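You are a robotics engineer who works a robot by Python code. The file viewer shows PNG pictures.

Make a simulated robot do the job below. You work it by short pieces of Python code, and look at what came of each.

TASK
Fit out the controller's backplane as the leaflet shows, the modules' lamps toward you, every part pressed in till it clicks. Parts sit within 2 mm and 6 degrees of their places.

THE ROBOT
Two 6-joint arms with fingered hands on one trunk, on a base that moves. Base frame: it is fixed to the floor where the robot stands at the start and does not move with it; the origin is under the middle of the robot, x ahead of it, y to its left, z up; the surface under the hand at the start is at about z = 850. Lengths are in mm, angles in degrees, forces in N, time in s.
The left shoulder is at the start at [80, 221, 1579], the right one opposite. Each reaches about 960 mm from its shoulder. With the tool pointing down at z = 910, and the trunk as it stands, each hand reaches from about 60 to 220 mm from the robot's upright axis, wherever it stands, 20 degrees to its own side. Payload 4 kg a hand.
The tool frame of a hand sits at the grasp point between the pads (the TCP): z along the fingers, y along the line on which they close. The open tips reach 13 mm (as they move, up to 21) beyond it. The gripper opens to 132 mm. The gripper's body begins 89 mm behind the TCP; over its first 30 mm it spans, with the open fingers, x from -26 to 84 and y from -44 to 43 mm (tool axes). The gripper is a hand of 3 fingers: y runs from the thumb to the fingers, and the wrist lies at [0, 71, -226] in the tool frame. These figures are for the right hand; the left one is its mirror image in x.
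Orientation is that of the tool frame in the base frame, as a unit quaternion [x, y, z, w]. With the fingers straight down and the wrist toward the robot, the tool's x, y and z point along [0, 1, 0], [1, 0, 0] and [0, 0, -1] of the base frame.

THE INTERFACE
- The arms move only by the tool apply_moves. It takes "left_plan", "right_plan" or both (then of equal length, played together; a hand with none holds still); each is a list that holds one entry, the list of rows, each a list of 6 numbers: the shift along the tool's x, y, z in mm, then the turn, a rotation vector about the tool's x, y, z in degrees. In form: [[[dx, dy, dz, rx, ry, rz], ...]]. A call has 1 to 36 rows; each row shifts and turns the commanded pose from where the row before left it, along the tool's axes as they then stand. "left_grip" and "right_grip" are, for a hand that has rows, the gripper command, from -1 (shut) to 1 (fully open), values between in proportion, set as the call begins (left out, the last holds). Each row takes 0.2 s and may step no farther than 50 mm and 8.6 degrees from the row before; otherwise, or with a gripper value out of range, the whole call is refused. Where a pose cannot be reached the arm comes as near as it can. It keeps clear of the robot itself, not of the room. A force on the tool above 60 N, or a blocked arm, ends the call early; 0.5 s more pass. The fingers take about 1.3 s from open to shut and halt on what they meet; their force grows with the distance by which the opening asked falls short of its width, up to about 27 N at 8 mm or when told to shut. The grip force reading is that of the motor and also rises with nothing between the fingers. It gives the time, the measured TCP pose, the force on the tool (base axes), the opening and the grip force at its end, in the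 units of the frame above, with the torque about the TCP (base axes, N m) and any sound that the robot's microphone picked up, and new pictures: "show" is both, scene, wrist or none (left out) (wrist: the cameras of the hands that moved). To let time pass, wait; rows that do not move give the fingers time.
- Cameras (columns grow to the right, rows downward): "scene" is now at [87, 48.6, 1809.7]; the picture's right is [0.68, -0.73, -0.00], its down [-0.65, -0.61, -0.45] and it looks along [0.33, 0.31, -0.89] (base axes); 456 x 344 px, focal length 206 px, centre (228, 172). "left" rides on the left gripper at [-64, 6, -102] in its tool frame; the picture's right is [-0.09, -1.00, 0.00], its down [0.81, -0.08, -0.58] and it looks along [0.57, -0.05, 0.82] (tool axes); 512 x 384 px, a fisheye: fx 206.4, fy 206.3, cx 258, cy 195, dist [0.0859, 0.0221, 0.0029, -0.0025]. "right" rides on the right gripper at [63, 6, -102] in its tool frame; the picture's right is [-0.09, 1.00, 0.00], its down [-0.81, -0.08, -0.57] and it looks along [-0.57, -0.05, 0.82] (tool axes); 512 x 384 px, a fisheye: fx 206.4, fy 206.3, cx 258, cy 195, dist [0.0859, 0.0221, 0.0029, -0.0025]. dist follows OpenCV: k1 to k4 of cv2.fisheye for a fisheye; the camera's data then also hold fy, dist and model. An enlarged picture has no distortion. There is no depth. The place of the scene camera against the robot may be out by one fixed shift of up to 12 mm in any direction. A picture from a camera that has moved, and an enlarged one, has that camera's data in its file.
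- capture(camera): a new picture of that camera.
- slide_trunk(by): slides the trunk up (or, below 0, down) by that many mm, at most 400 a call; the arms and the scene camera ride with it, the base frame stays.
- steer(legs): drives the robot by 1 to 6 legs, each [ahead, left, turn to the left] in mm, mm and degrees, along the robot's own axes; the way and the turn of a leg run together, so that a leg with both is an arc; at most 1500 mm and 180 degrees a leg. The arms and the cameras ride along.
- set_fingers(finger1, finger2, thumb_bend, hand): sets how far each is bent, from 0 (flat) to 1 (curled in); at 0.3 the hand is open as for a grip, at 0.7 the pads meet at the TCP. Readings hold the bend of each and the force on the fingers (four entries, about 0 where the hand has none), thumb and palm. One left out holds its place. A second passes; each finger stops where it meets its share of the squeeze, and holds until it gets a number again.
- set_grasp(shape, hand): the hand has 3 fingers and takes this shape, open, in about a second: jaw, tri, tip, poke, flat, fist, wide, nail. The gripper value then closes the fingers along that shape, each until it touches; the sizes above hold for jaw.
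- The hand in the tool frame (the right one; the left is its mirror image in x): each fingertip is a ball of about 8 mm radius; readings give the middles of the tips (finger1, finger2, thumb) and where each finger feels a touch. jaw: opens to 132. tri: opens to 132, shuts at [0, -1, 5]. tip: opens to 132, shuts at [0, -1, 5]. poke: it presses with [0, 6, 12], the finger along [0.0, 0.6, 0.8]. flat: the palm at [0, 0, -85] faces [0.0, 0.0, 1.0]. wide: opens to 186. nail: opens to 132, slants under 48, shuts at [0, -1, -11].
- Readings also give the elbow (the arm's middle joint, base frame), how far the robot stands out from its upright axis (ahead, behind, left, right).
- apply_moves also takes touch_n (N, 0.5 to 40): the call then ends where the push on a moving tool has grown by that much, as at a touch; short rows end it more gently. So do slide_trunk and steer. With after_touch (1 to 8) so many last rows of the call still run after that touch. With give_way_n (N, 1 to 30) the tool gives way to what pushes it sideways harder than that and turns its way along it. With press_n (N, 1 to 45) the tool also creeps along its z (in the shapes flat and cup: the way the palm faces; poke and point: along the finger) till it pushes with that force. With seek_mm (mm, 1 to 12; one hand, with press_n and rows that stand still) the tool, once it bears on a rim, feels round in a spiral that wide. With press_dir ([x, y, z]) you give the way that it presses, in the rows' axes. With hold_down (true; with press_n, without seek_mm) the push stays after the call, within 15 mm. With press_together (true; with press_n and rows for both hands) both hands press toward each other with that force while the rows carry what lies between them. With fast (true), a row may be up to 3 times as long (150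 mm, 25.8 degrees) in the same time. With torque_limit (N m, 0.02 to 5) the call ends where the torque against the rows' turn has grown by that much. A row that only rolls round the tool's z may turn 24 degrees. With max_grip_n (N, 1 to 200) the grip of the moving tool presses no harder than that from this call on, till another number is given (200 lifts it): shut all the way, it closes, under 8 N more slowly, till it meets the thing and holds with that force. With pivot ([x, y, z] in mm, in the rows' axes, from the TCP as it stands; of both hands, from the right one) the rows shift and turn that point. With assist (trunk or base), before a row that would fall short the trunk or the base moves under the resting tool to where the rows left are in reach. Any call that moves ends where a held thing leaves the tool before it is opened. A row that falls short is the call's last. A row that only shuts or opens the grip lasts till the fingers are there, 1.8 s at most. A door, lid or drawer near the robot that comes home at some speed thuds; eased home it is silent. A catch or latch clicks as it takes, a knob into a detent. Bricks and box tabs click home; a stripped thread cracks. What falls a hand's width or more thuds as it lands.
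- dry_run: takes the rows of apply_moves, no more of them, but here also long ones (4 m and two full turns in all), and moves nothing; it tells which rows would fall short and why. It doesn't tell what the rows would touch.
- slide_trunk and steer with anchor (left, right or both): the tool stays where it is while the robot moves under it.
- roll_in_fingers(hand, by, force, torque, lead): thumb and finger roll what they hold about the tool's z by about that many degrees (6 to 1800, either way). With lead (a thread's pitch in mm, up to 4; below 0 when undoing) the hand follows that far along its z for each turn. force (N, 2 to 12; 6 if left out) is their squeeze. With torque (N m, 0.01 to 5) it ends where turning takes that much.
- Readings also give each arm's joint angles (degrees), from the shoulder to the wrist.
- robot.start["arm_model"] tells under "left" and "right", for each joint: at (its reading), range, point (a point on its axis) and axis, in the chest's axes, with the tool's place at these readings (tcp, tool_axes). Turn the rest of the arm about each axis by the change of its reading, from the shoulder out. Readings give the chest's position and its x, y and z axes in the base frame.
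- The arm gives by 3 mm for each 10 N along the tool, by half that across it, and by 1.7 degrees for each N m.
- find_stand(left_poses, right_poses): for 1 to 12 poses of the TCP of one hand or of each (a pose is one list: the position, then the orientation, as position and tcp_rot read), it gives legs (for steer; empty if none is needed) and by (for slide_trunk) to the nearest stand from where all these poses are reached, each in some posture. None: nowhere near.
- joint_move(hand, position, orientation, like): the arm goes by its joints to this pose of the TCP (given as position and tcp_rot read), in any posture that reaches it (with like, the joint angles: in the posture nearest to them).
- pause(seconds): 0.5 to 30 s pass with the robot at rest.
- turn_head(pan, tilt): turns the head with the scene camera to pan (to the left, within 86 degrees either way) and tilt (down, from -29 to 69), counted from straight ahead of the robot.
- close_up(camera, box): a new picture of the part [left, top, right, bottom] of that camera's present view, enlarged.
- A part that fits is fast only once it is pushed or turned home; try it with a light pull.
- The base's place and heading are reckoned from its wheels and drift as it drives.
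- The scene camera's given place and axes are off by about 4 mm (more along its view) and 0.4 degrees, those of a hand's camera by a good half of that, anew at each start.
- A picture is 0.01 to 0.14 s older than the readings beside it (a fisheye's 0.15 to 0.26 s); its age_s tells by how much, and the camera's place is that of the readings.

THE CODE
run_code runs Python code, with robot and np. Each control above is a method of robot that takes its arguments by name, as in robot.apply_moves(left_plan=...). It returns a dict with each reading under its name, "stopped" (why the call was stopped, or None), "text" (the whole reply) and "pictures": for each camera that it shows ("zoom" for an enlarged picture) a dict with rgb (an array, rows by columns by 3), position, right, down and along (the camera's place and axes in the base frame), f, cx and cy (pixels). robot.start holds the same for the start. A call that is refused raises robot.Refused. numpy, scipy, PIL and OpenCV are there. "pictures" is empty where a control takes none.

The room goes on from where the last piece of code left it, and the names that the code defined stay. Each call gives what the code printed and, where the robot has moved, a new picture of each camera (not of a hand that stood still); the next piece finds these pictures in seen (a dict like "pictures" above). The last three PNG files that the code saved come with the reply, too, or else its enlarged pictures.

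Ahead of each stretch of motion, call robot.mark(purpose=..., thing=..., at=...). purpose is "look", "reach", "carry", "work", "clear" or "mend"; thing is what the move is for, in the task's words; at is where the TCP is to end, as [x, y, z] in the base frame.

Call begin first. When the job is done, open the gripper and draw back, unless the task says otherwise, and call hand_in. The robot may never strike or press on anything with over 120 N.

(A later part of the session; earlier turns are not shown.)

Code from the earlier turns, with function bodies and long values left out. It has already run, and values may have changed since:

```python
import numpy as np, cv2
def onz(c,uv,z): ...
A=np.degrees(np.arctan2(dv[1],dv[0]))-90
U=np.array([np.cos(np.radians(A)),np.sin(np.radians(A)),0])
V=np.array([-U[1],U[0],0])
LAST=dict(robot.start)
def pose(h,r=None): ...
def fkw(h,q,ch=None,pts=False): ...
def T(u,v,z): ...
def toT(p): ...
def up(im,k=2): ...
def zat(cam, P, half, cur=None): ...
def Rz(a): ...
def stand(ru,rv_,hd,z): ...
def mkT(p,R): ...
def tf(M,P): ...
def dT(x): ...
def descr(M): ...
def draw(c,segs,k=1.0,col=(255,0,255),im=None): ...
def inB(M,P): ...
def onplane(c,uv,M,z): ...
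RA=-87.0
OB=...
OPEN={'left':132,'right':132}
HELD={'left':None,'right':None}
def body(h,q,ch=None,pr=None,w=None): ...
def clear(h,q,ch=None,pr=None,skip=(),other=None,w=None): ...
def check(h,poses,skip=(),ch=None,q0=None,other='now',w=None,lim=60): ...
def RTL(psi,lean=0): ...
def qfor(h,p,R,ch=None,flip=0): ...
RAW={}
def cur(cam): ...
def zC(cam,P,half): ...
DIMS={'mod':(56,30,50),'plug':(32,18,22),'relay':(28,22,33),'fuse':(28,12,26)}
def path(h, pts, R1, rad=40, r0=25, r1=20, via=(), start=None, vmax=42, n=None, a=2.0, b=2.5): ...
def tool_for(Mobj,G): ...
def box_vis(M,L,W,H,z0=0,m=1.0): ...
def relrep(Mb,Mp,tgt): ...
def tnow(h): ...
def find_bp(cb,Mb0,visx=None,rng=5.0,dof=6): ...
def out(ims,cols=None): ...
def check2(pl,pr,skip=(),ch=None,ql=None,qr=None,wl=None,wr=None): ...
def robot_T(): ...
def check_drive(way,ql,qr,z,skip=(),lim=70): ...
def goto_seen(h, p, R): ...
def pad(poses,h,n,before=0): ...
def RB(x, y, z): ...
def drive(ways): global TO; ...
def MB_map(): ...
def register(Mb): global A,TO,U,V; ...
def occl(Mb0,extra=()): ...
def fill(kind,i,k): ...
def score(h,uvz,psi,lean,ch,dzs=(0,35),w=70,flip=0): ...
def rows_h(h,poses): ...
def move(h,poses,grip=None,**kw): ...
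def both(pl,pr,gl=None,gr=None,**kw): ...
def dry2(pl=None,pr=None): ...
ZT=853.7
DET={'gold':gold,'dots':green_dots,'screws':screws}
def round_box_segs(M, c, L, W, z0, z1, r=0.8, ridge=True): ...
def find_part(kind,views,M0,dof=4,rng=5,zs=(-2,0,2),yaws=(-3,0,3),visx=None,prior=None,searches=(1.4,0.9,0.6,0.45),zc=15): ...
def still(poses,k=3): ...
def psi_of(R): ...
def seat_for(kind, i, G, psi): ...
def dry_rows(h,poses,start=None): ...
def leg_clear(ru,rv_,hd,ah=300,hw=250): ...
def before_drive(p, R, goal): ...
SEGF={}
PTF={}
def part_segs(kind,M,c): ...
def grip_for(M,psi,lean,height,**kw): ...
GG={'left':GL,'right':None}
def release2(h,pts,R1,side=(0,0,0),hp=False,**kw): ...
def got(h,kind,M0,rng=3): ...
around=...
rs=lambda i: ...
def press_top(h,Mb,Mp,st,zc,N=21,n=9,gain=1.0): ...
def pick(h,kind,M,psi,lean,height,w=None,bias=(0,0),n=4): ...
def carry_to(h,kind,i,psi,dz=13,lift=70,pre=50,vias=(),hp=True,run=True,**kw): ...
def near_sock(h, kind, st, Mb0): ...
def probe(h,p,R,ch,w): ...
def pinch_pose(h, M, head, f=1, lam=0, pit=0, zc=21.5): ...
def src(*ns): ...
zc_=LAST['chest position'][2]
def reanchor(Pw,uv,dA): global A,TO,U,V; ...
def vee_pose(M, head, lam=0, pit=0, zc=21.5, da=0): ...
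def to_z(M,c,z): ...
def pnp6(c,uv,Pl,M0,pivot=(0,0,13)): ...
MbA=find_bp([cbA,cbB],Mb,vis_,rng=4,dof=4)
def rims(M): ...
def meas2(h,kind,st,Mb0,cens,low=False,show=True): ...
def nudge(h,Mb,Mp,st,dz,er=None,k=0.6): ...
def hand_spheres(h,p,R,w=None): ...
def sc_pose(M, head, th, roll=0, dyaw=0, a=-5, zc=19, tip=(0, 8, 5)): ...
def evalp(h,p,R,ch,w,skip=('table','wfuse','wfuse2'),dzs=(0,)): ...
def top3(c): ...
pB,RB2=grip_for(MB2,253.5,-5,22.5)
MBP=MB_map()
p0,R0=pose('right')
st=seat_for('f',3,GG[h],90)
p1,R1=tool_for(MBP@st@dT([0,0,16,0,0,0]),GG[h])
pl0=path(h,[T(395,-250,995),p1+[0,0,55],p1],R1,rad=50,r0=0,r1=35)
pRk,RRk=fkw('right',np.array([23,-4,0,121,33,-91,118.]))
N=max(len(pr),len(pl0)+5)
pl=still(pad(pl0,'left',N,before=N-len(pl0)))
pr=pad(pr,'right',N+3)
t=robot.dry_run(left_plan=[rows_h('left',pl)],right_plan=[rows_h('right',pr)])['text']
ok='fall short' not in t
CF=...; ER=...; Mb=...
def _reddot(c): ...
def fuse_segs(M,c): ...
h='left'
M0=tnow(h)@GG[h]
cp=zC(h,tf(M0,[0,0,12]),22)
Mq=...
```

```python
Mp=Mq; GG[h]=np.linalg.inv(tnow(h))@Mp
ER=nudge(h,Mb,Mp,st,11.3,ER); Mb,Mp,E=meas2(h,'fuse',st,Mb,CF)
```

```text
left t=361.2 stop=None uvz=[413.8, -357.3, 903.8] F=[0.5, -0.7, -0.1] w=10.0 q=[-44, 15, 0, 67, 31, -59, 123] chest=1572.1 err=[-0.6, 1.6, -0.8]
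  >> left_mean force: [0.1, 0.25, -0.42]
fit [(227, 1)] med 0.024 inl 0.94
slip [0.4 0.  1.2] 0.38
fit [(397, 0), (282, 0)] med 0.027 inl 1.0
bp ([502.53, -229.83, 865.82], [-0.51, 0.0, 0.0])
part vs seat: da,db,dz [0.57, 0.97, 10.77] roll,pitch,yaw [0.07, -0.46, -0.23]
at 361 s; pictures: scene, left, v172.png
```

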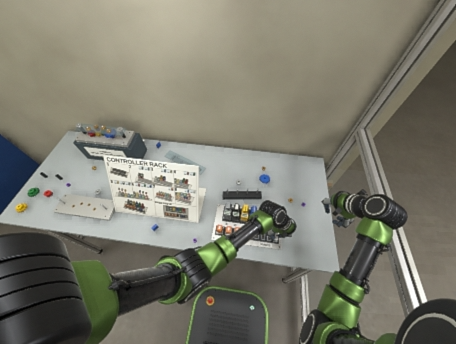

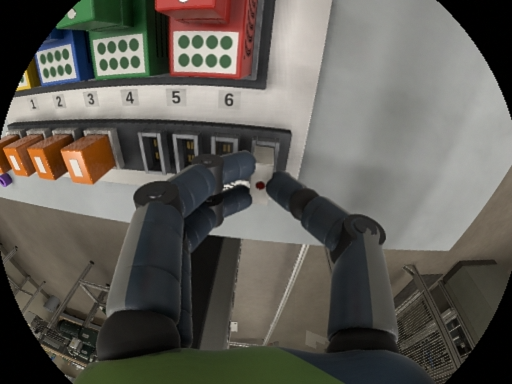

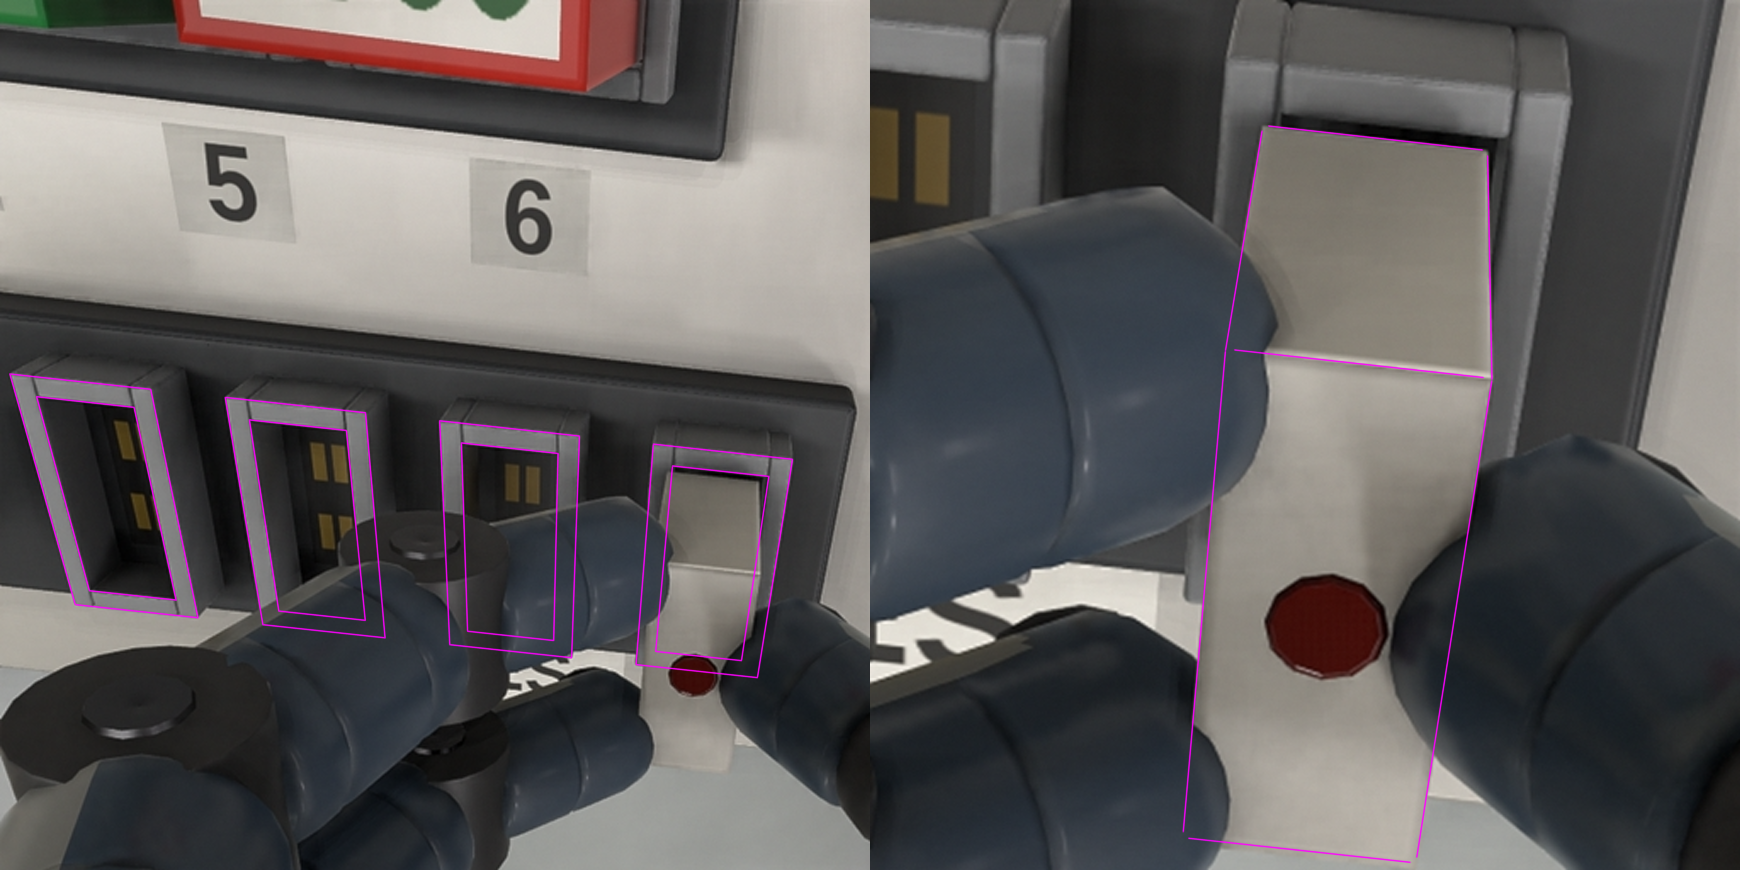

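```python
ER=nudge(h,Mb,Mp,st,9.7,U*0.4+V*0.6,k=0.3); Mb,Mp,E=meas2(h,'fuse',st,Mb,CF,low=True)
```

```text
left t=362.1 stop=None uvz=[413.7, -357.9, 902.0] F=[0.2, 0.8, 0.3] w=10.5 q=[-44, 16, 0, 66, 31, -59, 123] chest=1572.1 err=[0.2, 0.2, -0.7]
  >> left_mean force: [-0.15, 0.33, 0.44]
fit [(187, 1)] med 0.024 inl 0.98
slip [ 0.2  0.2 -0.8] 1.02
fit [(376, 0), (306, 0)] med 0.027 inl 1.0
bp ([502.62, -227.93, 866.47], [-0.43, 0.0, 0.0])
part vs seat: da,db,dz [-0.09, -0.17, 9.8] roll,pitch,yaw [0.57, 1.09, -0.17]
at 362 s; pictures: scene, v173.png
```

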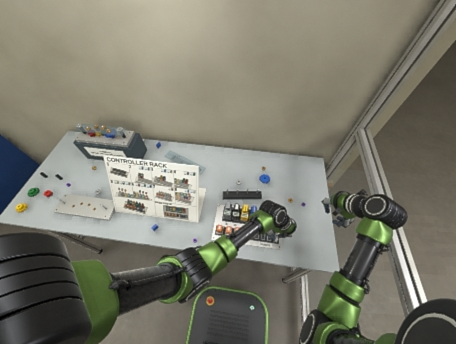

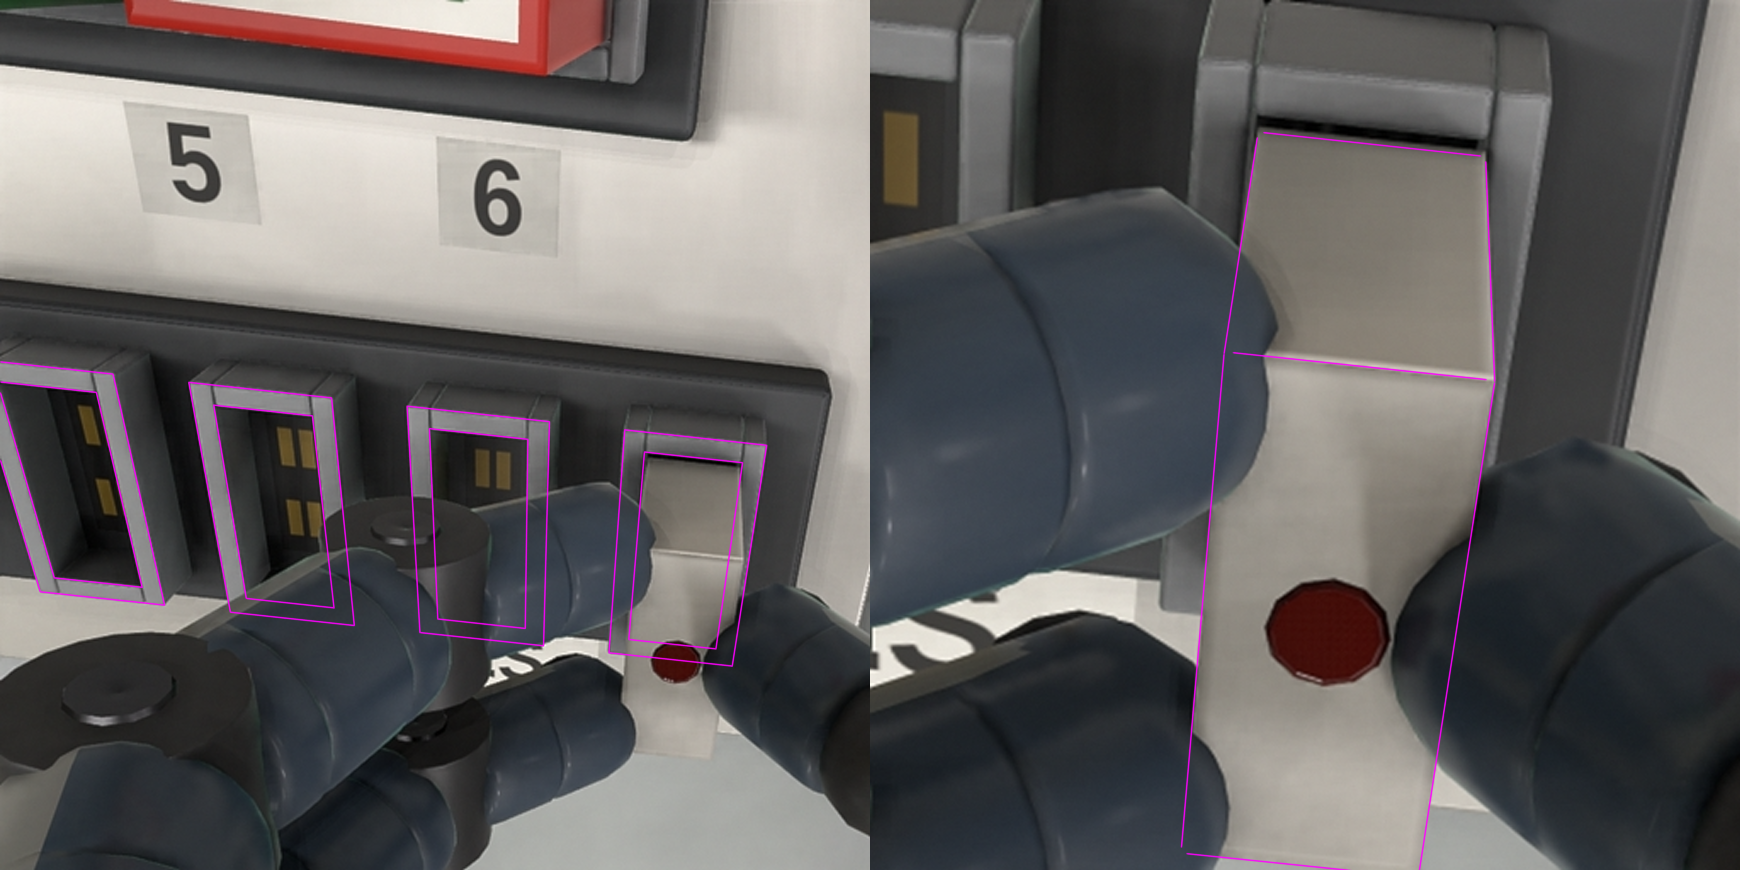

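```python
robot.mark(purpose='work',thing='white fuse',at=[float(x) for x in pose(h)[0]-[0,0,9.5]])
p0,R0=pose(h); r=move(h,[(p0-[0,0,d],R0) for d in (1,2.2,3.8,5.6,7.4,9.0)],touch_n=7); print('went',round(p0[2]-pose(h)[0][2],1))
cur(h); cp=zC(h,tf(Mb@st,[3,0,14]),24); out([up(cp['rgb'],1.8)])
```

```text
left t=364.1 stop=stopped in row 6 (left hand): the force on the tool changed by as much as was asked; the c uvz=[413.1, -359.5, 897.4] F=[-0.7, 0.5, -0.4] w=10.6 q=[-44, 16, 0, 65, 32, -58, 122] chest=1572.0 err=[-0.5, -1.6, 4.4]
went 4.6
at 364 s; pictures: scene, left, v174.png
```

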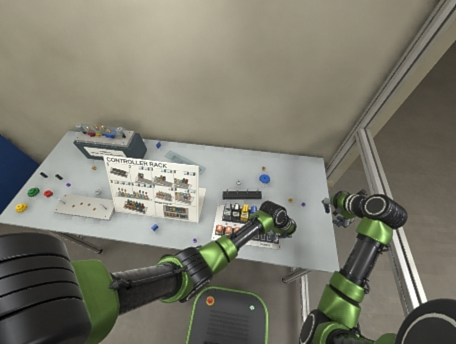

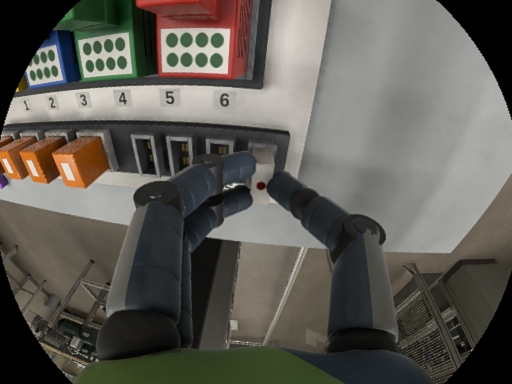

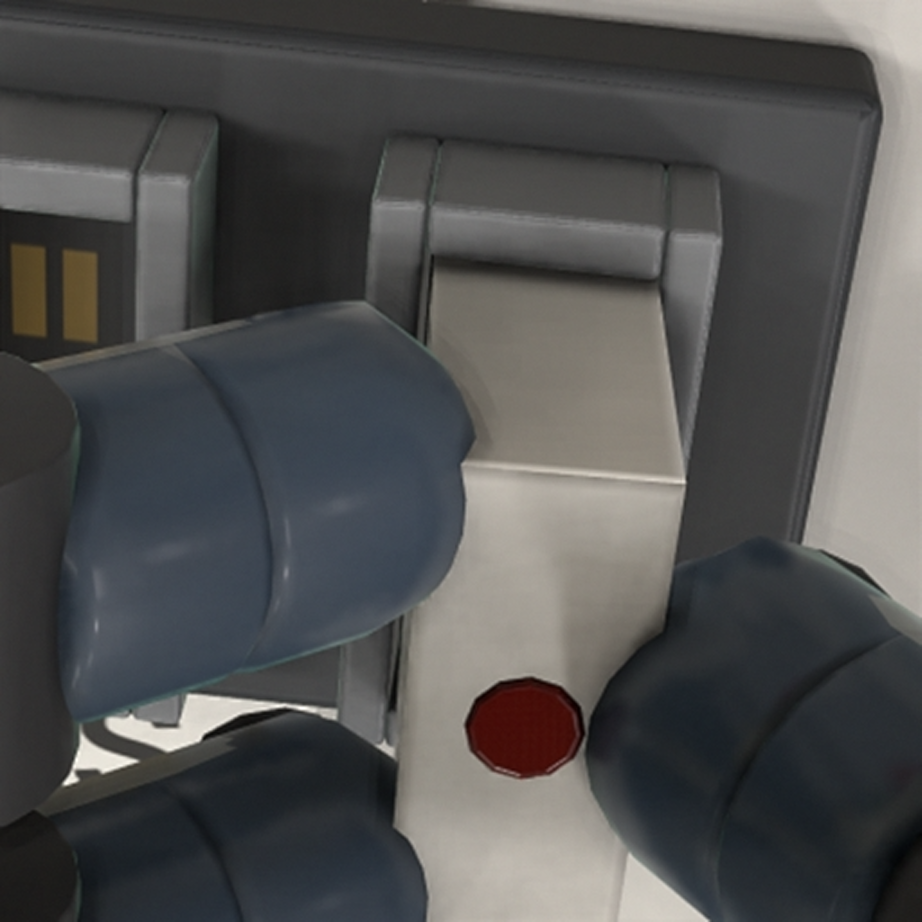

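```python
def meas_in(h,kind,st,Mb0,cens,dzg):
    # part already in the socket: only edges above the rim are used
    cur(h); M0=tnow(h)@GG[h]; L,W,H=DIMS[kind]; cp=zC(h,tf(M0,[0,0,H*0.55]),22)
    cbs=[zC(h,tf(Mb0,c_),hf) for c_,hf in cens]; Mb=find_bp(cbs,Mb0,occl(Mb0,[box_vis(M0,L,W,H,m=2.0)]),rng=3.5,dof=4)
    Mp=find_part(kind,cp,M0,dof=6,rng=0,searches=(1.3,0.8,0.5,0.4),zc=H*0.8,visx=lambda c,P:inB(Mb,P)[:,2]>12,prior=[0.3,0.3,0.5,0,0.3,0]); print('bp',descr(Mb)); E=relrep(Mb,Mp,st)
    print('top vs seat',inB(Mb@st,tf(Mp,[0,0,21.5])).round(2)); out([draw(cp,part_segs(kind,Mp,cp),1.7)]); return Mb,Mp,E
Mb,Mp,E=meas_in(h,'fuse',st,Mb,CF,5)
e=inB(Mb@st,tf(Mp,[0,0,21.5]))
if abs(e[0])<2.5 and abs(e[1])<2.5:
    r=press_top(h,Mb,Mp,st,21.5,N=20,n=9,gain=0.8); print(LAST['left_finger forces'])
    cur(h); cp=zC(h,tf(Mb@st,[3,0,14]),24); out([up(cp['rgb'],1.7)])
```

```text
fit [(372, 0), (279, 0)] med 0.026 inl 1.0
fit [(137, 1)] med 0.011 inl 0.99
bp ([502.92, -229.12, 866.06], [-0.53, 0.0, 0.0])
part vs seat: da,db,dz [0.29, -0.12, 6.24] roll,pitch,yaw [3.12, 1.02, -0.13]
top vs seat [ 0.7 -1.3 27.7]
shift -0.52 1.03
left t=366.1 stop=None uvz=[414.8, -359.3, 891.8] F=[-2.9, 0.1, 19.4] w=12.4 q=[-44, 16, 0, 62, 32, -56, 121] chest=1573.3
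  >> left_mean force: [-2.39, 0.92, 15.38]
  >> heard: snap
[13.6, 13.6, 0.0, 0.1, 24.7, 0.1]
at 366 s; pictures: scene, left, v175.png, v176.png
```

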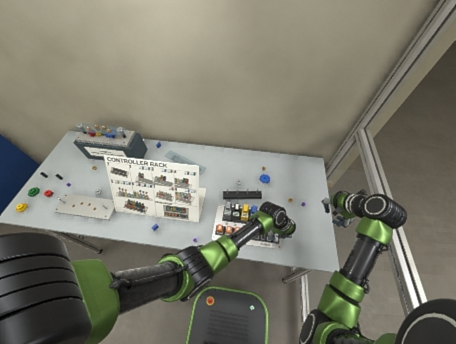

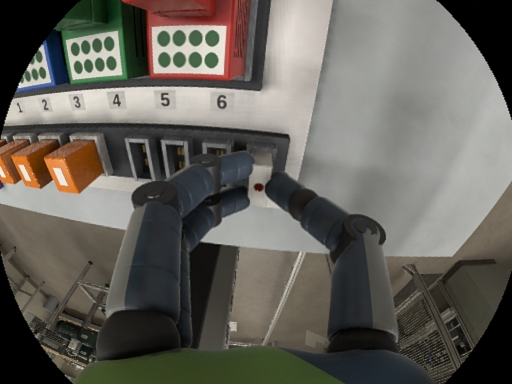

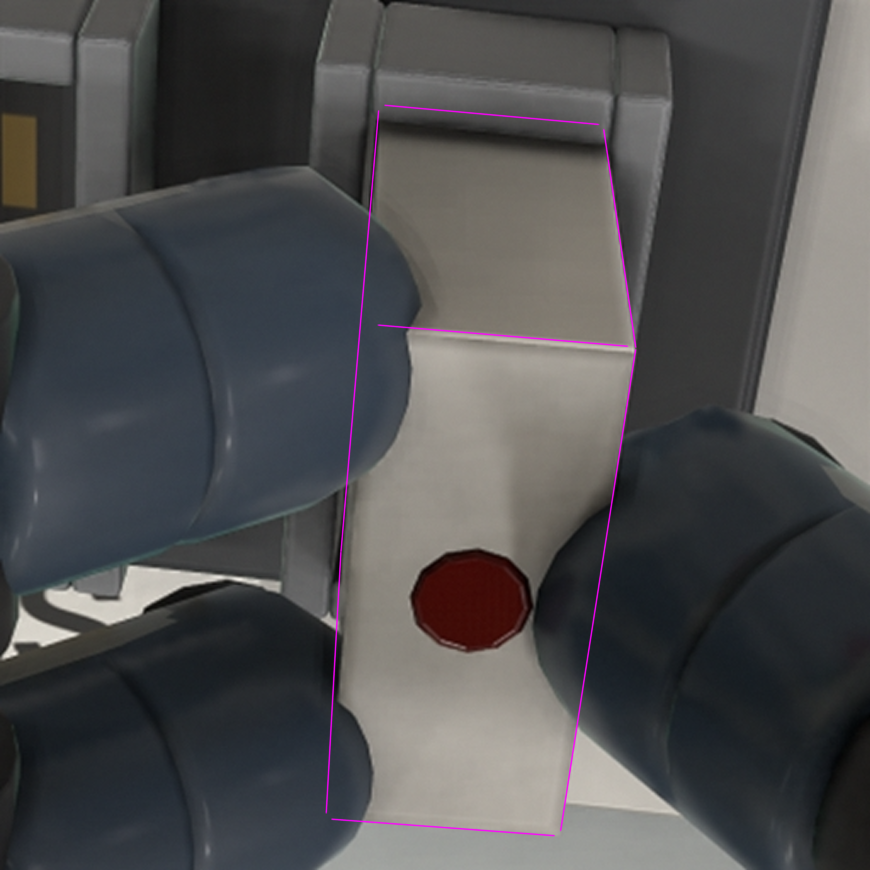

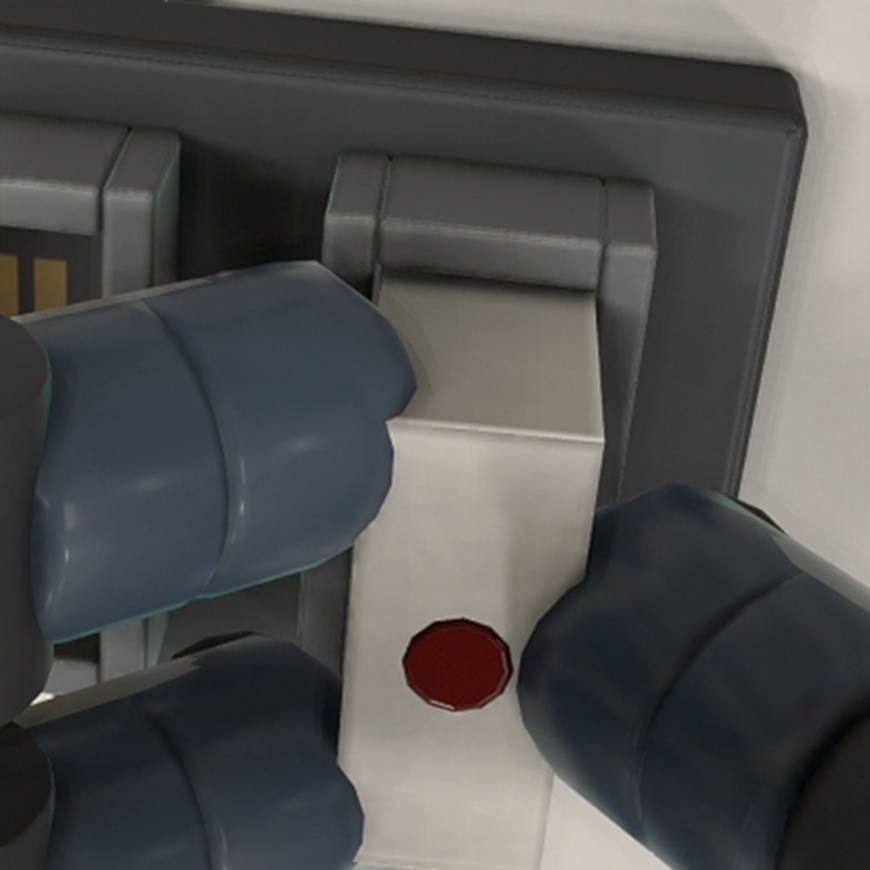

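```python
fill('f',3,'fuse'); HELD['left']=None
MB1=mkT(T(388,200,ZT),Rz(A-33.4)); OB['bf1']=(388,200,-33,28,12,880); OB['bf2']=(884,346,163.5,28,12,880)
cands=[]
pB1,RB1=grip_for(MB1,56.6,-5,22.5)
for hd_ in (-25,-10,0,10):
  for ru in range(-150,61,30):
    for rv_ in range(-120,260,20):
        m,c,q,D=evalp('left',pB1,RB1,stand(ru,rv_,hd_,1572),24,skip=('table','bf1'),dzs=(0,70))
        if q is not None and m>=9 and c['leaf']>15: cands.append((round(np.hypot(ru+3,rv_+193)+np.hypot(ru-190,rv_+70)),(ru,rv_,hd_),round(m),round(D),top3(c),q.round().tolist()))
for x in sorted(cands,key=lambda x:x[0])[:5]: print(x)
print()
best=[]
for hd_ in (-15,-25,-35):
  for ru in (150,170,190,210):
    for rv_ in range(-140,20,20):
        ch=stand(ru,rv_,hd_,1583); m1,c1,q1_,D1=evalp('left',pB,RB2,ch,24,skip=('table','bf2'),dzs=(0,40))
        if q1_ is None: continue
        m3=min(score('left',(414,v_,891),90,-5,ch,dzs=(0,60))[0] for v_ in (-303.5,-331.5))
        best.append((round(m1,1),round(m3,1),(ru,rv_,hd_),round(D1),top3(c1)))
for b_ in sorted(best,key=lambda x:-min(x[0],x[1]*1.5,x[4].get('leaf',60)/5))[:8]: print(b_)
```

```text
(np.float64(7.0), np.float64(7.1), (190, -60, -25), 708, {'wall': 21, 'sample': 22, 'leaf': 31, 'sample1': 38})
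(np.float64(6.2), np.float64(8.8), (170, 0, -25), 710, {'wall': 21, 'sample': 22, 'leaf': 30, 'sample1': 38})
(np.float64(8.0), np.float64(6.4), (170, -40, -35), 707, {'wall': 21, 'sample': 22, 'leaf': 30, 'sample1': 38})
(np.float64(5.9), np.float64(8.2), (210, -60, -15), 710, {'wall': 21, 'sample': 22, 'leaf': 32, 'sample1': 38})
(np.float64(8.4), np.float64(4.8), (210, -100, -25), 706, {'wall': 21, 'sample': 22, 'leaf': 29, 'sample1': 38})
(np.float64(8.9), np.float64(3.9), (190, -80, -35), 706, {'wall': 21, 'sample': 22, 'leaf': 28, 'sample1': 38})
(np.float64(8.6), np.float64(7.7), (210, -40, -15), 706, {'wall': 21, 'sample': 22, 'leaf': 27, 'sample1': 38})
(np.float64(5.2), np.float64(8.6), (150, 0, -35), 711, {'wall': 21, 'sample': 22, 'leaf': 32, 'sample1': 38})
at 366 s; pictures: none, as the robot has not moved
```

```python
for ln in (-5,0,5):
    p,R=grip_for(MB1,56.6,ln,22.5); cands=[]
    for hd_ in (-25,-10,0):
      for ru in range(-150,61,30):
        for rv_ in range(-120,260,20):
            m,c,q,D=evalp('left',p,R,stand(ru,rv_,hd_,1580),24,skip=('table','bf1'),dzs=(0,60))
            if q is not None and m>=7: cands.append((round(np.hypot(ru+3,rv_+193)+np.hypot(ru-190,rv_+60)),(ru,rv_,hd_),round(m),round(D),top3(c),q.round().tolist()))
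    print('lean',ln)
    for x in sorted(cands,key=lambda x:x[0])[:4]: print('  ',x)
```

```text
lean -5
   (506, (60, 100, -10), 8, 549, {'leaf': 10, 'gplate': 180, 'gp2': 207, 'plate': 222}, [-1.0, -14.0, 0.0, 93.0, 35.0, -99.0, 69.0])
   (506, (60, 100, 0), 9, 570, {'leaf': 10, 'gplate': 180, 'gp2': 207, 'plate': 222}, [-13.0, -8.0, 0.0, 88.0, 36.0, -98.0, 71.0])
   (521, (30, 100, -10), 7, 564, {'leaf': 10, 'gplate': 180, 'gp2': 207, 'plate': 222}, [-0.0, -10.0, 0.0, 89.0, 35.0, -100.0, 69.0])
   (521, (30, 100, 0), 8, 586, {'leaf': 10, 'gplate': 180, 'gp2': 207, 'plate': 222}, [-12.0, -4.0, 0.0, 83.0, 36.0, -99.0, 70.0])
lean 0
   (438, (60, 60, 0), 7, 556, {'leaf': 20, 'gplate': 178, 'gp2': 205, 'plate': 224}, [-4.0, -12.0, 0.0, 91.0, 35.0, -100.0, 60.0])
   (471, (60, 80, -10), 9, 538, {'leaf': 20, 'gplate': 178, 'gp2': 205, 'plate': 224}, [5.0, -17.0, 0.0, 96.0, 35.0, -98.0, 61.0])
   (471, (60, 80, 0), 9, 557, {'leaf': 20, 'gplate': 178, 'gp2': 205, 'plate': 224}, [-8.0, -12.0, 0.0, 91.0, 36.0, -98.0, 64.0])
   (488, (30, 80, -10), 8, 552, {'leaf': 20, 'gplate': 178, 'gp2': 205, 'plate': 224}, [5.0, -13.0, 0.0, 92.0, 35.0, -99.0, 61.0])
lean 5
   (405, (60, 40, 0), 7, 548, {'leaf': 29, 'gplate': 175, 'gp2': 204, 'plate': 227}, [2.0, -15.0, 0.0, 93.0, 35.0, -100.0, 52.0])
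   (438, (60, 60, 0), 10, 548, {'leaf': 29, 'gplate': 175, 'gp2': 204, 'plate': 227}, [-2.0, -15.0, 0.0, 93.0, 36.0, -97.0, 56.0])
   (455, (30, 60, 0), 9, 563, {'leaf': 29, 'gplate': 175, 'gp2': 204, 'plate': 227}, [-2.0, -10.0, 0.0, 89.0, 36.0, -98.0, 56.0])
   (471, (60, 80, -10), 9, 530, {'leaf': 29, 'gplate': 175, 'gp2': 204, 'plate': 227}, [7.0, -20.0, 0.0, 97.0, 36.0, -96.0, 56.0])
at 366 s; pictures: none, as the robot has not moved
```

```python
SB1=(45,90,0); pB1,RB1=grip_for(MB1,56.6,0,22.5)
pa,Ra=before_drive(pB1+[0,0,62]-U*18,RB1,SB1); print(toT(pa).round())
p0,R0=pose('left'); OPEN['left']=25
pl=release2('left',[p0+[0,0,62],pa+[0,0,12]-V*60,pa],Ra,side=(0,0),r0=40,r1=10,rad=40)
Ql=check('left',pl,lim=45); b=dry_rows('left',pl); print(b)
check_drive([robot_T(),SB1],Ql[-1],np.array(LAST['right_joint angles']),zc_)
print(evalp('left',pB1,RB1,stand(*SB1,zc_),25,skip=('table','bf1'),dzs=(0,40))[::2])
```

```text
[323. -85. 943.]
left rows 12 bad [] end q [-10.0, -14.0, 0.0, 104.0, 38.0, -106.0, 72.0] minmargin 9.3 {'plate': (-5, 0), 'table': (23, 0), 'm4': (37, 0), 'm5': (34, 0), 'p5': (37, 0), 'r3': (40, 5), 'f3': (5, 0)}
([], '')
{('l', 'plate'): (49, [-1.0, -181.0, -0.0]), ('l', 'r0'): (57, [-3.0, -193.0, -0.0]), ('l', 'leaf'): (55, [45.0, 90.0, 0.0]), ('l', 'bf1'): (48, [43.0, 78.0, -0.0])}
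(np.float64(11.68289052525435), array([ -9.4,  -9.6,   0. ,  90.3,  36.3, -97.9,  65.6]))
at 366 s; pictures: scene
```

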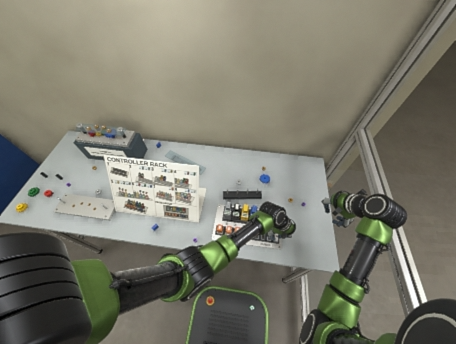

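```python
robot.mark(purpose='clear',thing='white fuse in its socket',at=[float(x) for x in pa])
r=move('left',pl,grip=25)
cur('left'); cchk=zC('left',tf(MBP,[RA,-40,20]),130)
if not r['stopped']:
    robot.mark(purpose='reach',thing='blue fuse',at=[float(x) for x in pB1])
    r=drive([SB1]); h='left'; cur(h)
    im=RAW[h]['rgb'].astype(float); m=((im[...,2]>1.5*im[...,0])&(im[...,2]>90)).astype(np.uint8); n_,lab,stt,cen=cv2.connectedComponentsWithStats(m)
    k=[i for i in range(1,n_) if stt[i,4]>60]; Ps=onz(RAW[h],cen[k],ZT+15); j=np.argmin(np.linalg.norm(Ps-MB1[:3,3],axis=1)); print(toT(Ps[j]))
    cz=zC(h,Ps[j],26); M1=find_part('fuse',cz,mkT(np.r_[Ps[j][:2],852.5],MB1[:3,:3]),dof=4,rng=4,zc=13); print(descr(M1))
    out([up(cchk['rgb'],1.7),draw(cz,part_segs('fuse',M1,cz),1.7)])
```

```text
left t=369.7 stop=None uvz=[321.6, -83.7, 942.9] F=[-0.1, -0.6, 0.8] w=23.3 q=[-10, -14, 0, 106, 38, -106, 73] chest=1571.9 err=[-1.4, 1.3, 0.2]
Traceback (most recent call last):
  File "code32", line 3, in zC
    def zC(cam,P,half): return corr(zH(cam,P,half))
                                    ~~^^^^^^^^^^^^
  File "code37", line 7, in zH
    c=zat(cam,P,half,RAW[cam]); c['raw']=mkT(RAW[cam]['position'],camR(RAW[cam]).T); c['cam']=cam
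  File "code12", line 12, in zat
    return zoom(cam,[x0,y0,x0+2*wx,y0+2*wy])
  File "code2", line 5, in zoom
    return robot.close_up(camera=cam,box=list(map(float,box)))['pictures']['zoom']
           ~~~~~~~~~~~~~~^^^^^^^^^^^^^^^^^^^^^^^^^^^^^^^^^^^^^
Refused: -20351.4800364777 is not a number from 0 to 512
at 370 s; pictures: scene, left
```

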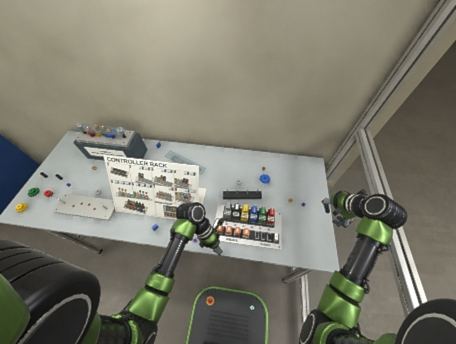

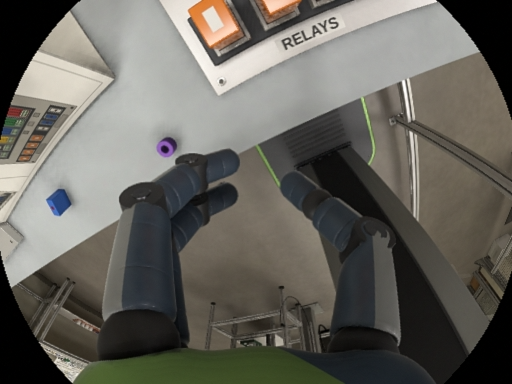

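```python
c=cur('scene'); cchk=zat('scene',tf(MBP,[-45,0,20]),135,c)
def find_blue(h,Mg):
    cur(h); im=RAW[h]['rgb'].astype(float); m=((im[...,2]>1.6*im[...,0])&(im[...,2]>85)&(im[...,2]>1.25*im[...,1])).astype(np.uint8); n_,lab,stt,cen=cv2.connectedComponentsWithStats(m)
    k=[i for i in range(1,n_) if stt[i,4]>60]; Ps=onz(RAW[h],cen[k],ZT+15); j=np.argmin(np.linalg.norm(Ps-Mg[:3,3],axis=1)); print(toT(Ps[j]).round(1))
    cz=zC(h,Ps[j],26); M1=find_part('fuse',cz,mkT(np.r_[Ps[j][:2],852.5],Mg[:3,:3]),dof=4,rng=4,zc=13,yaws=(-6,-3,0,3,6)); print(descr(M1)); return M1,cz
robot.mark(purpose='reach',thing='blue fuse',at=[float(x) for x in pB1])
r=drive([SB1]); h='left'; M1,cz=find_blue(h,MB1)
out([up(cchk['rgb'],2),draw(cz,part_segs('fuse',M1,cz),1.7)])
```

```text
legs [[47.0, 283.0, 0.0]] stop None t 371.9 at [41.9 90.4  0.2]
now [41.9 98.4  0.2]
[384.8 200.4 868.7]
fit [(230, 1)] med 0.01 inl 1.0
([388.06, 200.19, 854.01], [-33.28, 0.0, 0.0])
at 372 s; pictures: scene, right, left, v177.png
```

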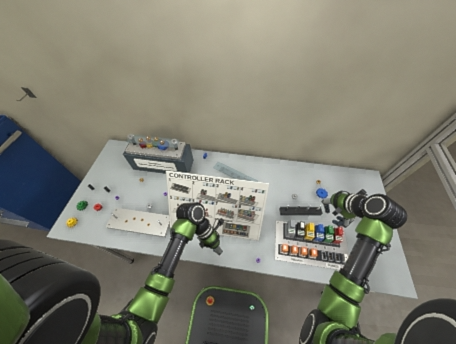

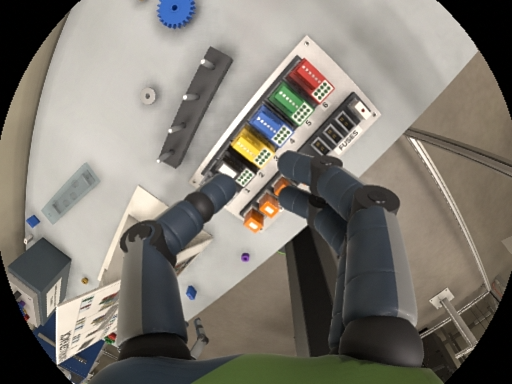

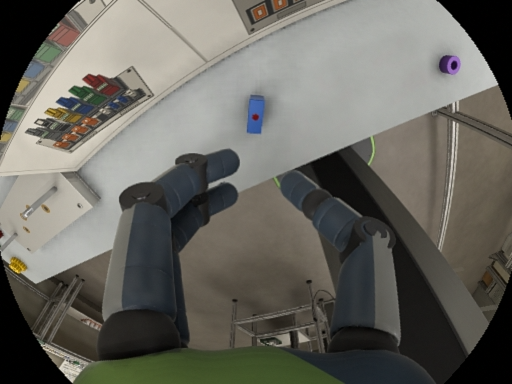

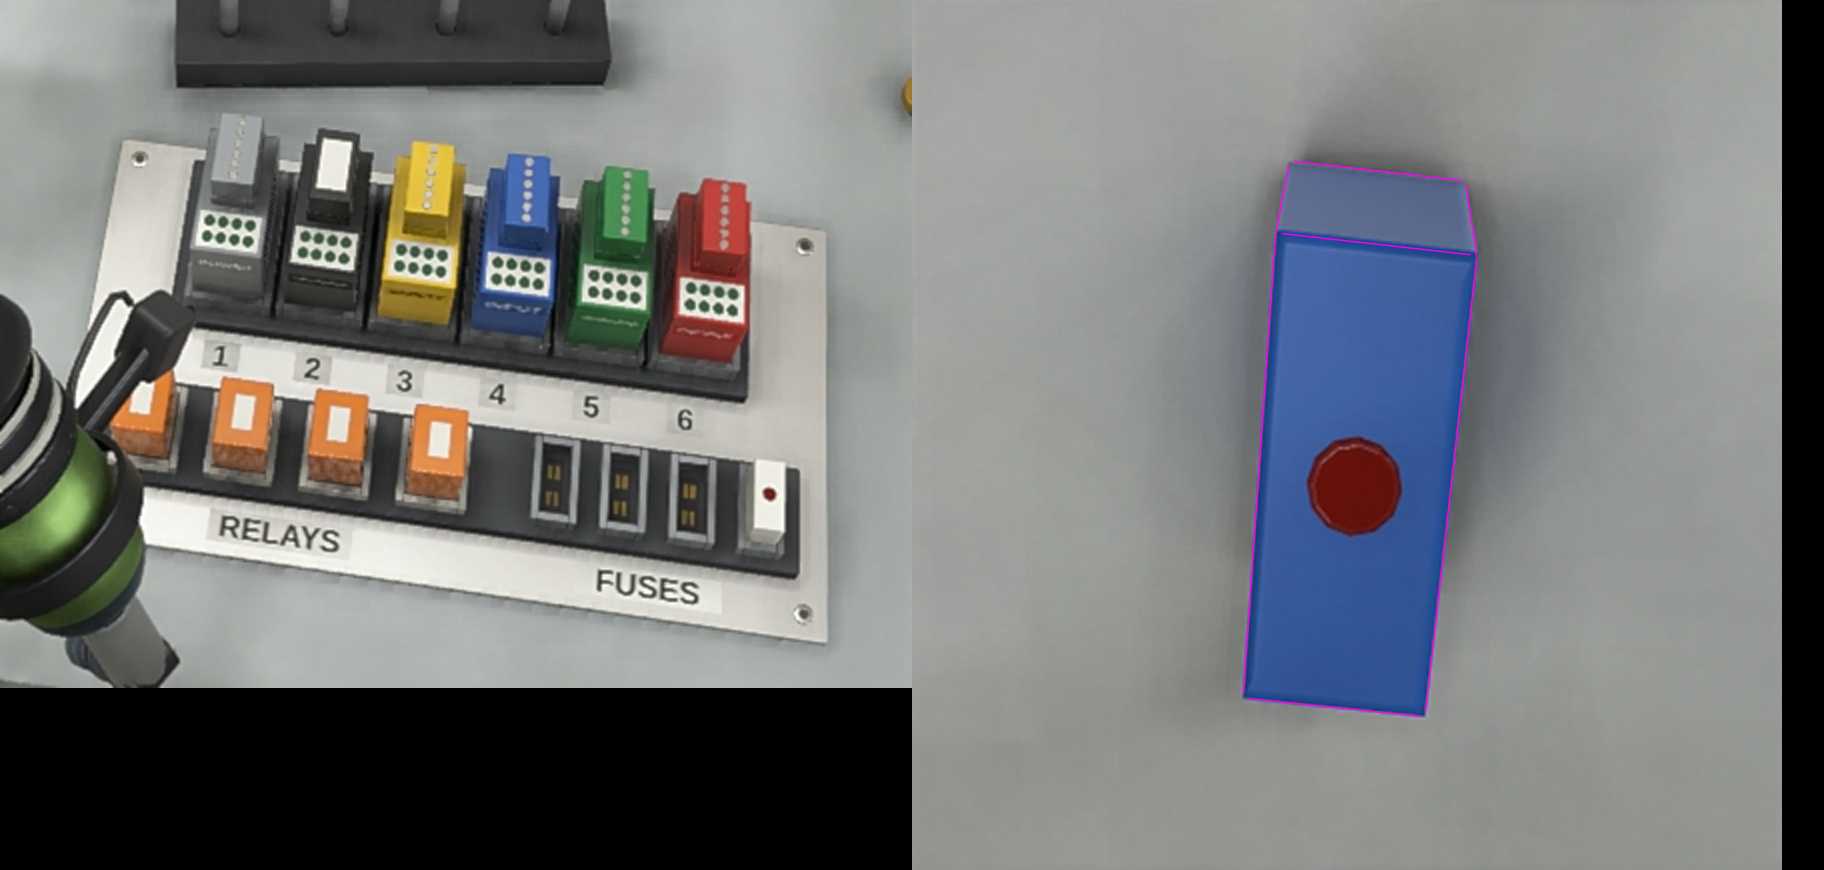

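```python
def take_fuse(h,M,psi,lean,FH,up_=30,er=None):
    pa,Ra=grip_for(M,psi,lean,FH); pa1,Ra1=goto_seen(h,pa,Ra)
    if er is not None: pa1=pa1+0.5*er
    ps_=still(path(h,[pa1+[0,0,up_],pa1],Ra1,r0=0,r1=up_*0.6,rad=up_*0.5,vmax=25),2); check(h,ps_,lim=30,skip=('bf1','bf2','wfuse2','table')); b=dry_rows(h,ps_); assert not b[0],b
    r=move(h,ps_); e=pose(h)[0]-pa1
    if r['stopped']: return None
    M2,im=around(h,'fuse',M,rng=3); pa,Ra=grip_for(M2,psi,lean,FH); pa1,Ra1=goto_seen(h,pa,Ra); d=pa1-pose(h)[0]; print('last step',(d@np.c_[U,V,[0,0,1]]).round(1))
    if np.linalg.norm(d)>4: out([im]); return None
    r=move(h,[(pa1+0.4*e,Ra1)]*4,grip=0); OPEN[h]=r[h+'_grip_width']; out([up(im,1.25),got(h,'fuse',M2)]); return M2
M2=take_fuse('left',M1,56.7,0,23.6)
```

```text
left rows 7 bad [] end q [-11.0, -9.0, 0.0, 90.0, 37.0, -97.0, 67.0] minmargin 10.0 {'leaf': (20, 4)}
left t=373.4 stop=None uvz=[388.8, 202.9, 882.0] F=[-0.2, 0.7, -0.1] w=23.3 q=[-11, -9, 0, 91, 37, -98, 67] chest=1571.9 err=[1.0, 2.2, 0.5]
  >> left_mean force: [-0.12, -0.01, -0.17]
fit [(224, 1)] med 0.022 inl 0.94
([388.93, 203.26, 852.92], [-33.0, 0.0, 0.0])
tips in part [[12.1, 20.0, 24.0], [-11.8, 19.5, 23.0], [-0.6, -20.9, 25.2]]
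last step [ 0.3  0.2 -0.9]
left t=375.2 stop=None uvz=[389.5, 204.9, 882.4] F=[0.2, 0.4, -0.2] w=8.3 q=[-10, -9, 0, 91, 37, -98, 67] chest=1571.9 err=[0.0, 0.9, 1.1]
  >> left_mean force: [0.23, -0.2, 0.13]
fit [(177, 1)] med 0.008 inl 0.99
([389.67, 203.3, 856.7], [-33.21, -0.21, -7.11]) tips in part [[11.6, 10.2, 22.3], [-13.1, 9.2, 21.6], [-0.9, -12.0, 21.5]] [11.2, 11.3, 0.0, 0.1, 22.6, 0.1] [[-12.3, 11.1, 4.7], [12.4, 10.1, 5.3], [0.2, -11.0, 2.8]]
at 375 s; pictures: scene, right, left, v178.png
```

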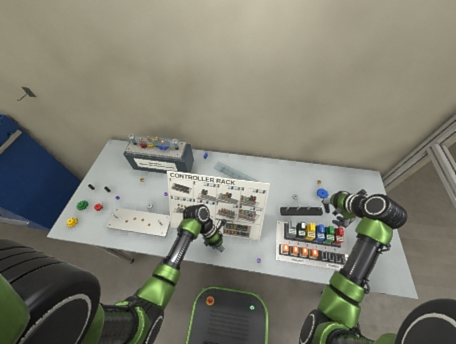

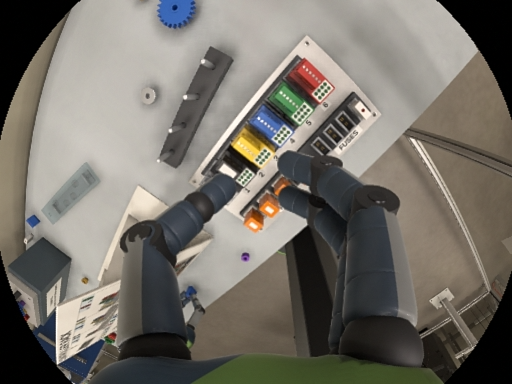

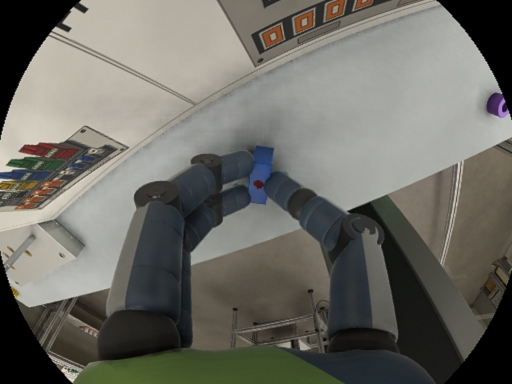

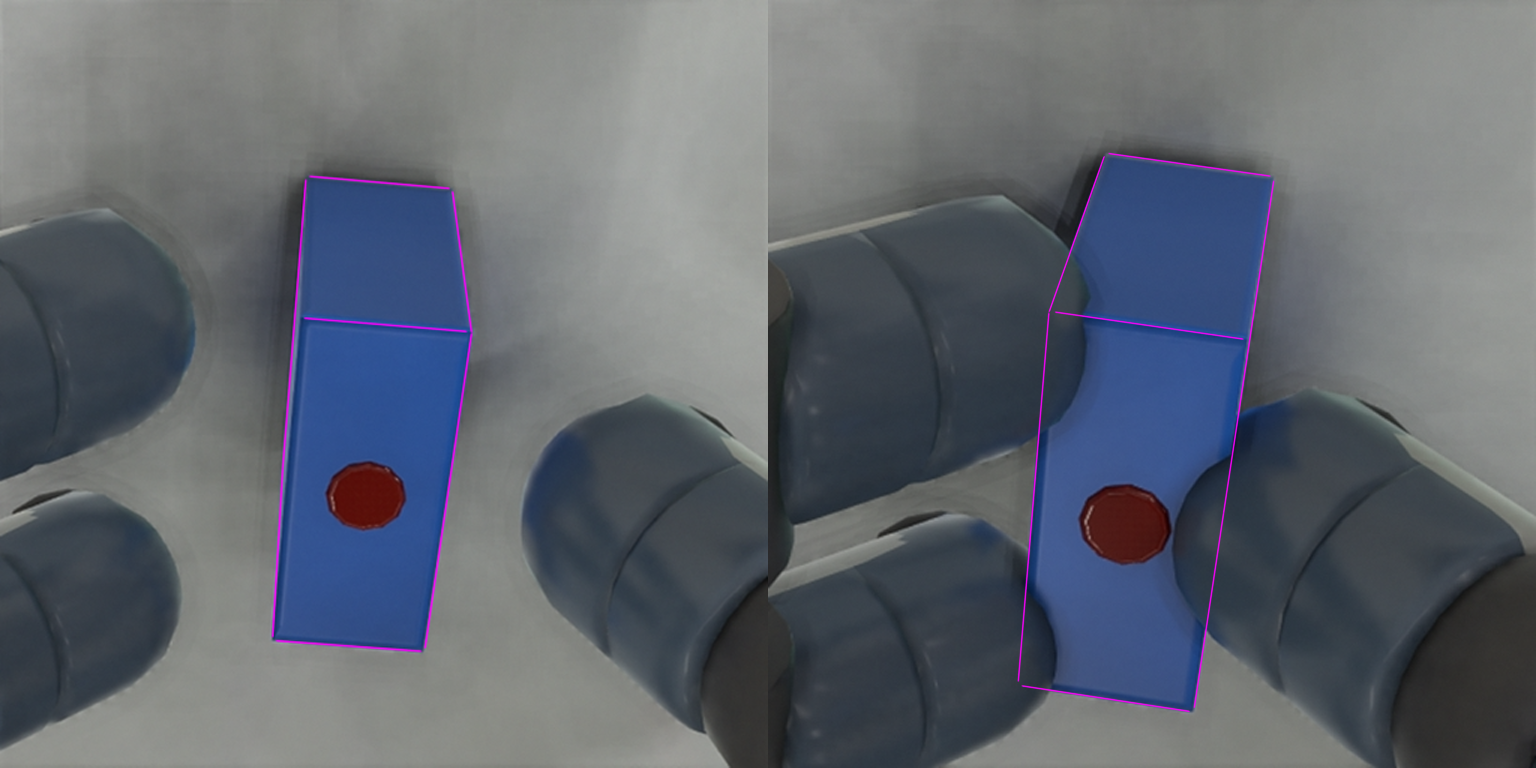

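```python
OB.pop('bf1',None); MBP=MB_map(); h='left'
SS=(170,0,-25); chS=stand(*SS,zc_)
st=seat_for('f',2,GG[h],90); p1,R1=tool_for(MBP@st,GG[h]); print(toT(p1).round(),psi_of(R1))
for S in [SS,(160,0,-25),(170,-20,-20),(150,0,-35),(180,-10,-20)]:
    m,c,q,D=evalp(h,p1,R1,stand(*S,zc_),9,dzs=(0,60)); m2,c2,q2,D2=evalp(h,pB,RB2,stand(*S,1584),24,skip=('table','bf2'),dzs=(0,40))
    print(S,round(m,1),q.round(),round(D),'| B2',round(m2,1),round(D2),top3(c2))
```

```text
[ 412. -332.  894.] 89.63784394164213
(170, 0, -25) 3.9 [-55.  14.   0.  66.   7. -48. 167.] 643 | B2 4.8 712 {'sample': 14, 'wall': 21, 'sample1': 30, 'leaf': 33}
(160, 0, -25) 5.3 [-54.  15.   0.  66.   8. -48. 165.] 644 | B2 0.0 719 {'sample': 14, 'wall': 21, 'sample1': 30, 'leaf': 41}
(170, -20, -20) 6.1 [-58.  14.   0.  67.   9. -49. 164.] 640 | B2 -99 724 {}
(150, 0, -35) 3.5 [-45.   9.   0.  73.   7. -50. 167.] 620 | B2 3.6 714 {'sample': 14, 'wall': 21, 'sample1': 30, 'leaf': 36}
(180, -10, -20) 4.5 [-60.  15.   0.  65.   8. -48. 166.] 646 | B2 2.8 715 {'sample': 14, 'wall': 21, 'sample1': 30, 'leaf': 36}
at 375 s; pictures: none, as the robot has not moved
```

```python
SS=(166,0,-25); p0,R0=pose(h)
pa,Ra=before_drive(p1+[0,0,85]-U*15,R1,SS); print(toT(pa).round(),psi_of(Ra))
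pl=path(h,[p0+[0,0,55]-U*8,T(375,-20,975),pa],Ra,r0=30,r1=5,rad=50)
Ql=check(h,pl,lim=70); b=dry_rows(h,pl); print(b)
check_drive([robot_T(),SS],Ql[-1],np.array(LAST['right_joint angles']),zc_,lim=80); print(leg_clear(*SS))
chS=stand(*SS,zc_); print({k:round(v) for k,v in clear(h,qfor(h,p1,R1,chS),chS,(p1,R1),other=body('right',LAST['right_joint angles'],chS)).items() if k in('other','leaf')})
```

```text
[ 393. -103.  979.] 114.87619789935582
left rows 11 bad [] end q [-56.0, 12.0, 0.0, 84.0, 5.0, -63.0, 170.0] minmargin 2.0 {'leaf': (27, 0), 'plate': (68, 8), 'table': (17, 0), 'r1': (56, 10), 'r0': (47, 9), 'other': (53, 10)}
([], '')
{('l', 'plate'): (71, [166.0, 0.0, -25.0]), ('l', 'm0'): (68, [68.0, 78.0, -5.0]), ('l', 'r1'): (47, [57.0, 87.0, -3.0]), ('l', 'r0'): (47, [42.0, 99.0, 0.0]), ('l', 'r2'): (47, [78.0, 70.0, -7.0]), ('l', 'm1'): (65, [88.0, 62.0, -9.0]), ('l', 'r3'): (47, [99.0, 54.0, -11.0]), ('l', 'm2'): (64, [109.0, 45.0, -13.0]), ('l', 'p1'): (77, [83.0, 66.0, -8.0]), ('l', 'p2'): (75, [99.0, 54.0, -11.0]), ('l', 'm3'): (63, [114.0, 41.0, -14.0]), ('l', 'mf2'): (79, [104.0, 49.0, -12.0]), ('l', 'p3'): (75, [125.0, 33.0, -17.0]), ('l', 'mf3'): (78, [114.0, 41.0, -14.0]), ('l', 'm4'): (64, [135.0, 25.0, -19.0]), ('l', 'p4'): (75, [135.0, 25.0, -19.0]), ('l', 'mf4'): (79, [140.0, 21.0, -20.0]), ('l', 'm5'): (65, [156.0, 8.0, -23.0]), ('l', 'p5'): (77, [156.0, 8.0, -23.0]), ('l', 'f3'): (62, [166.0, 0.0, -25.0])}
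(np.float64(209.49406508825317), np.float64(351.63757471862766))
{'leaf': 136, 'other': 103}
at 375 s; pictures: scene
```

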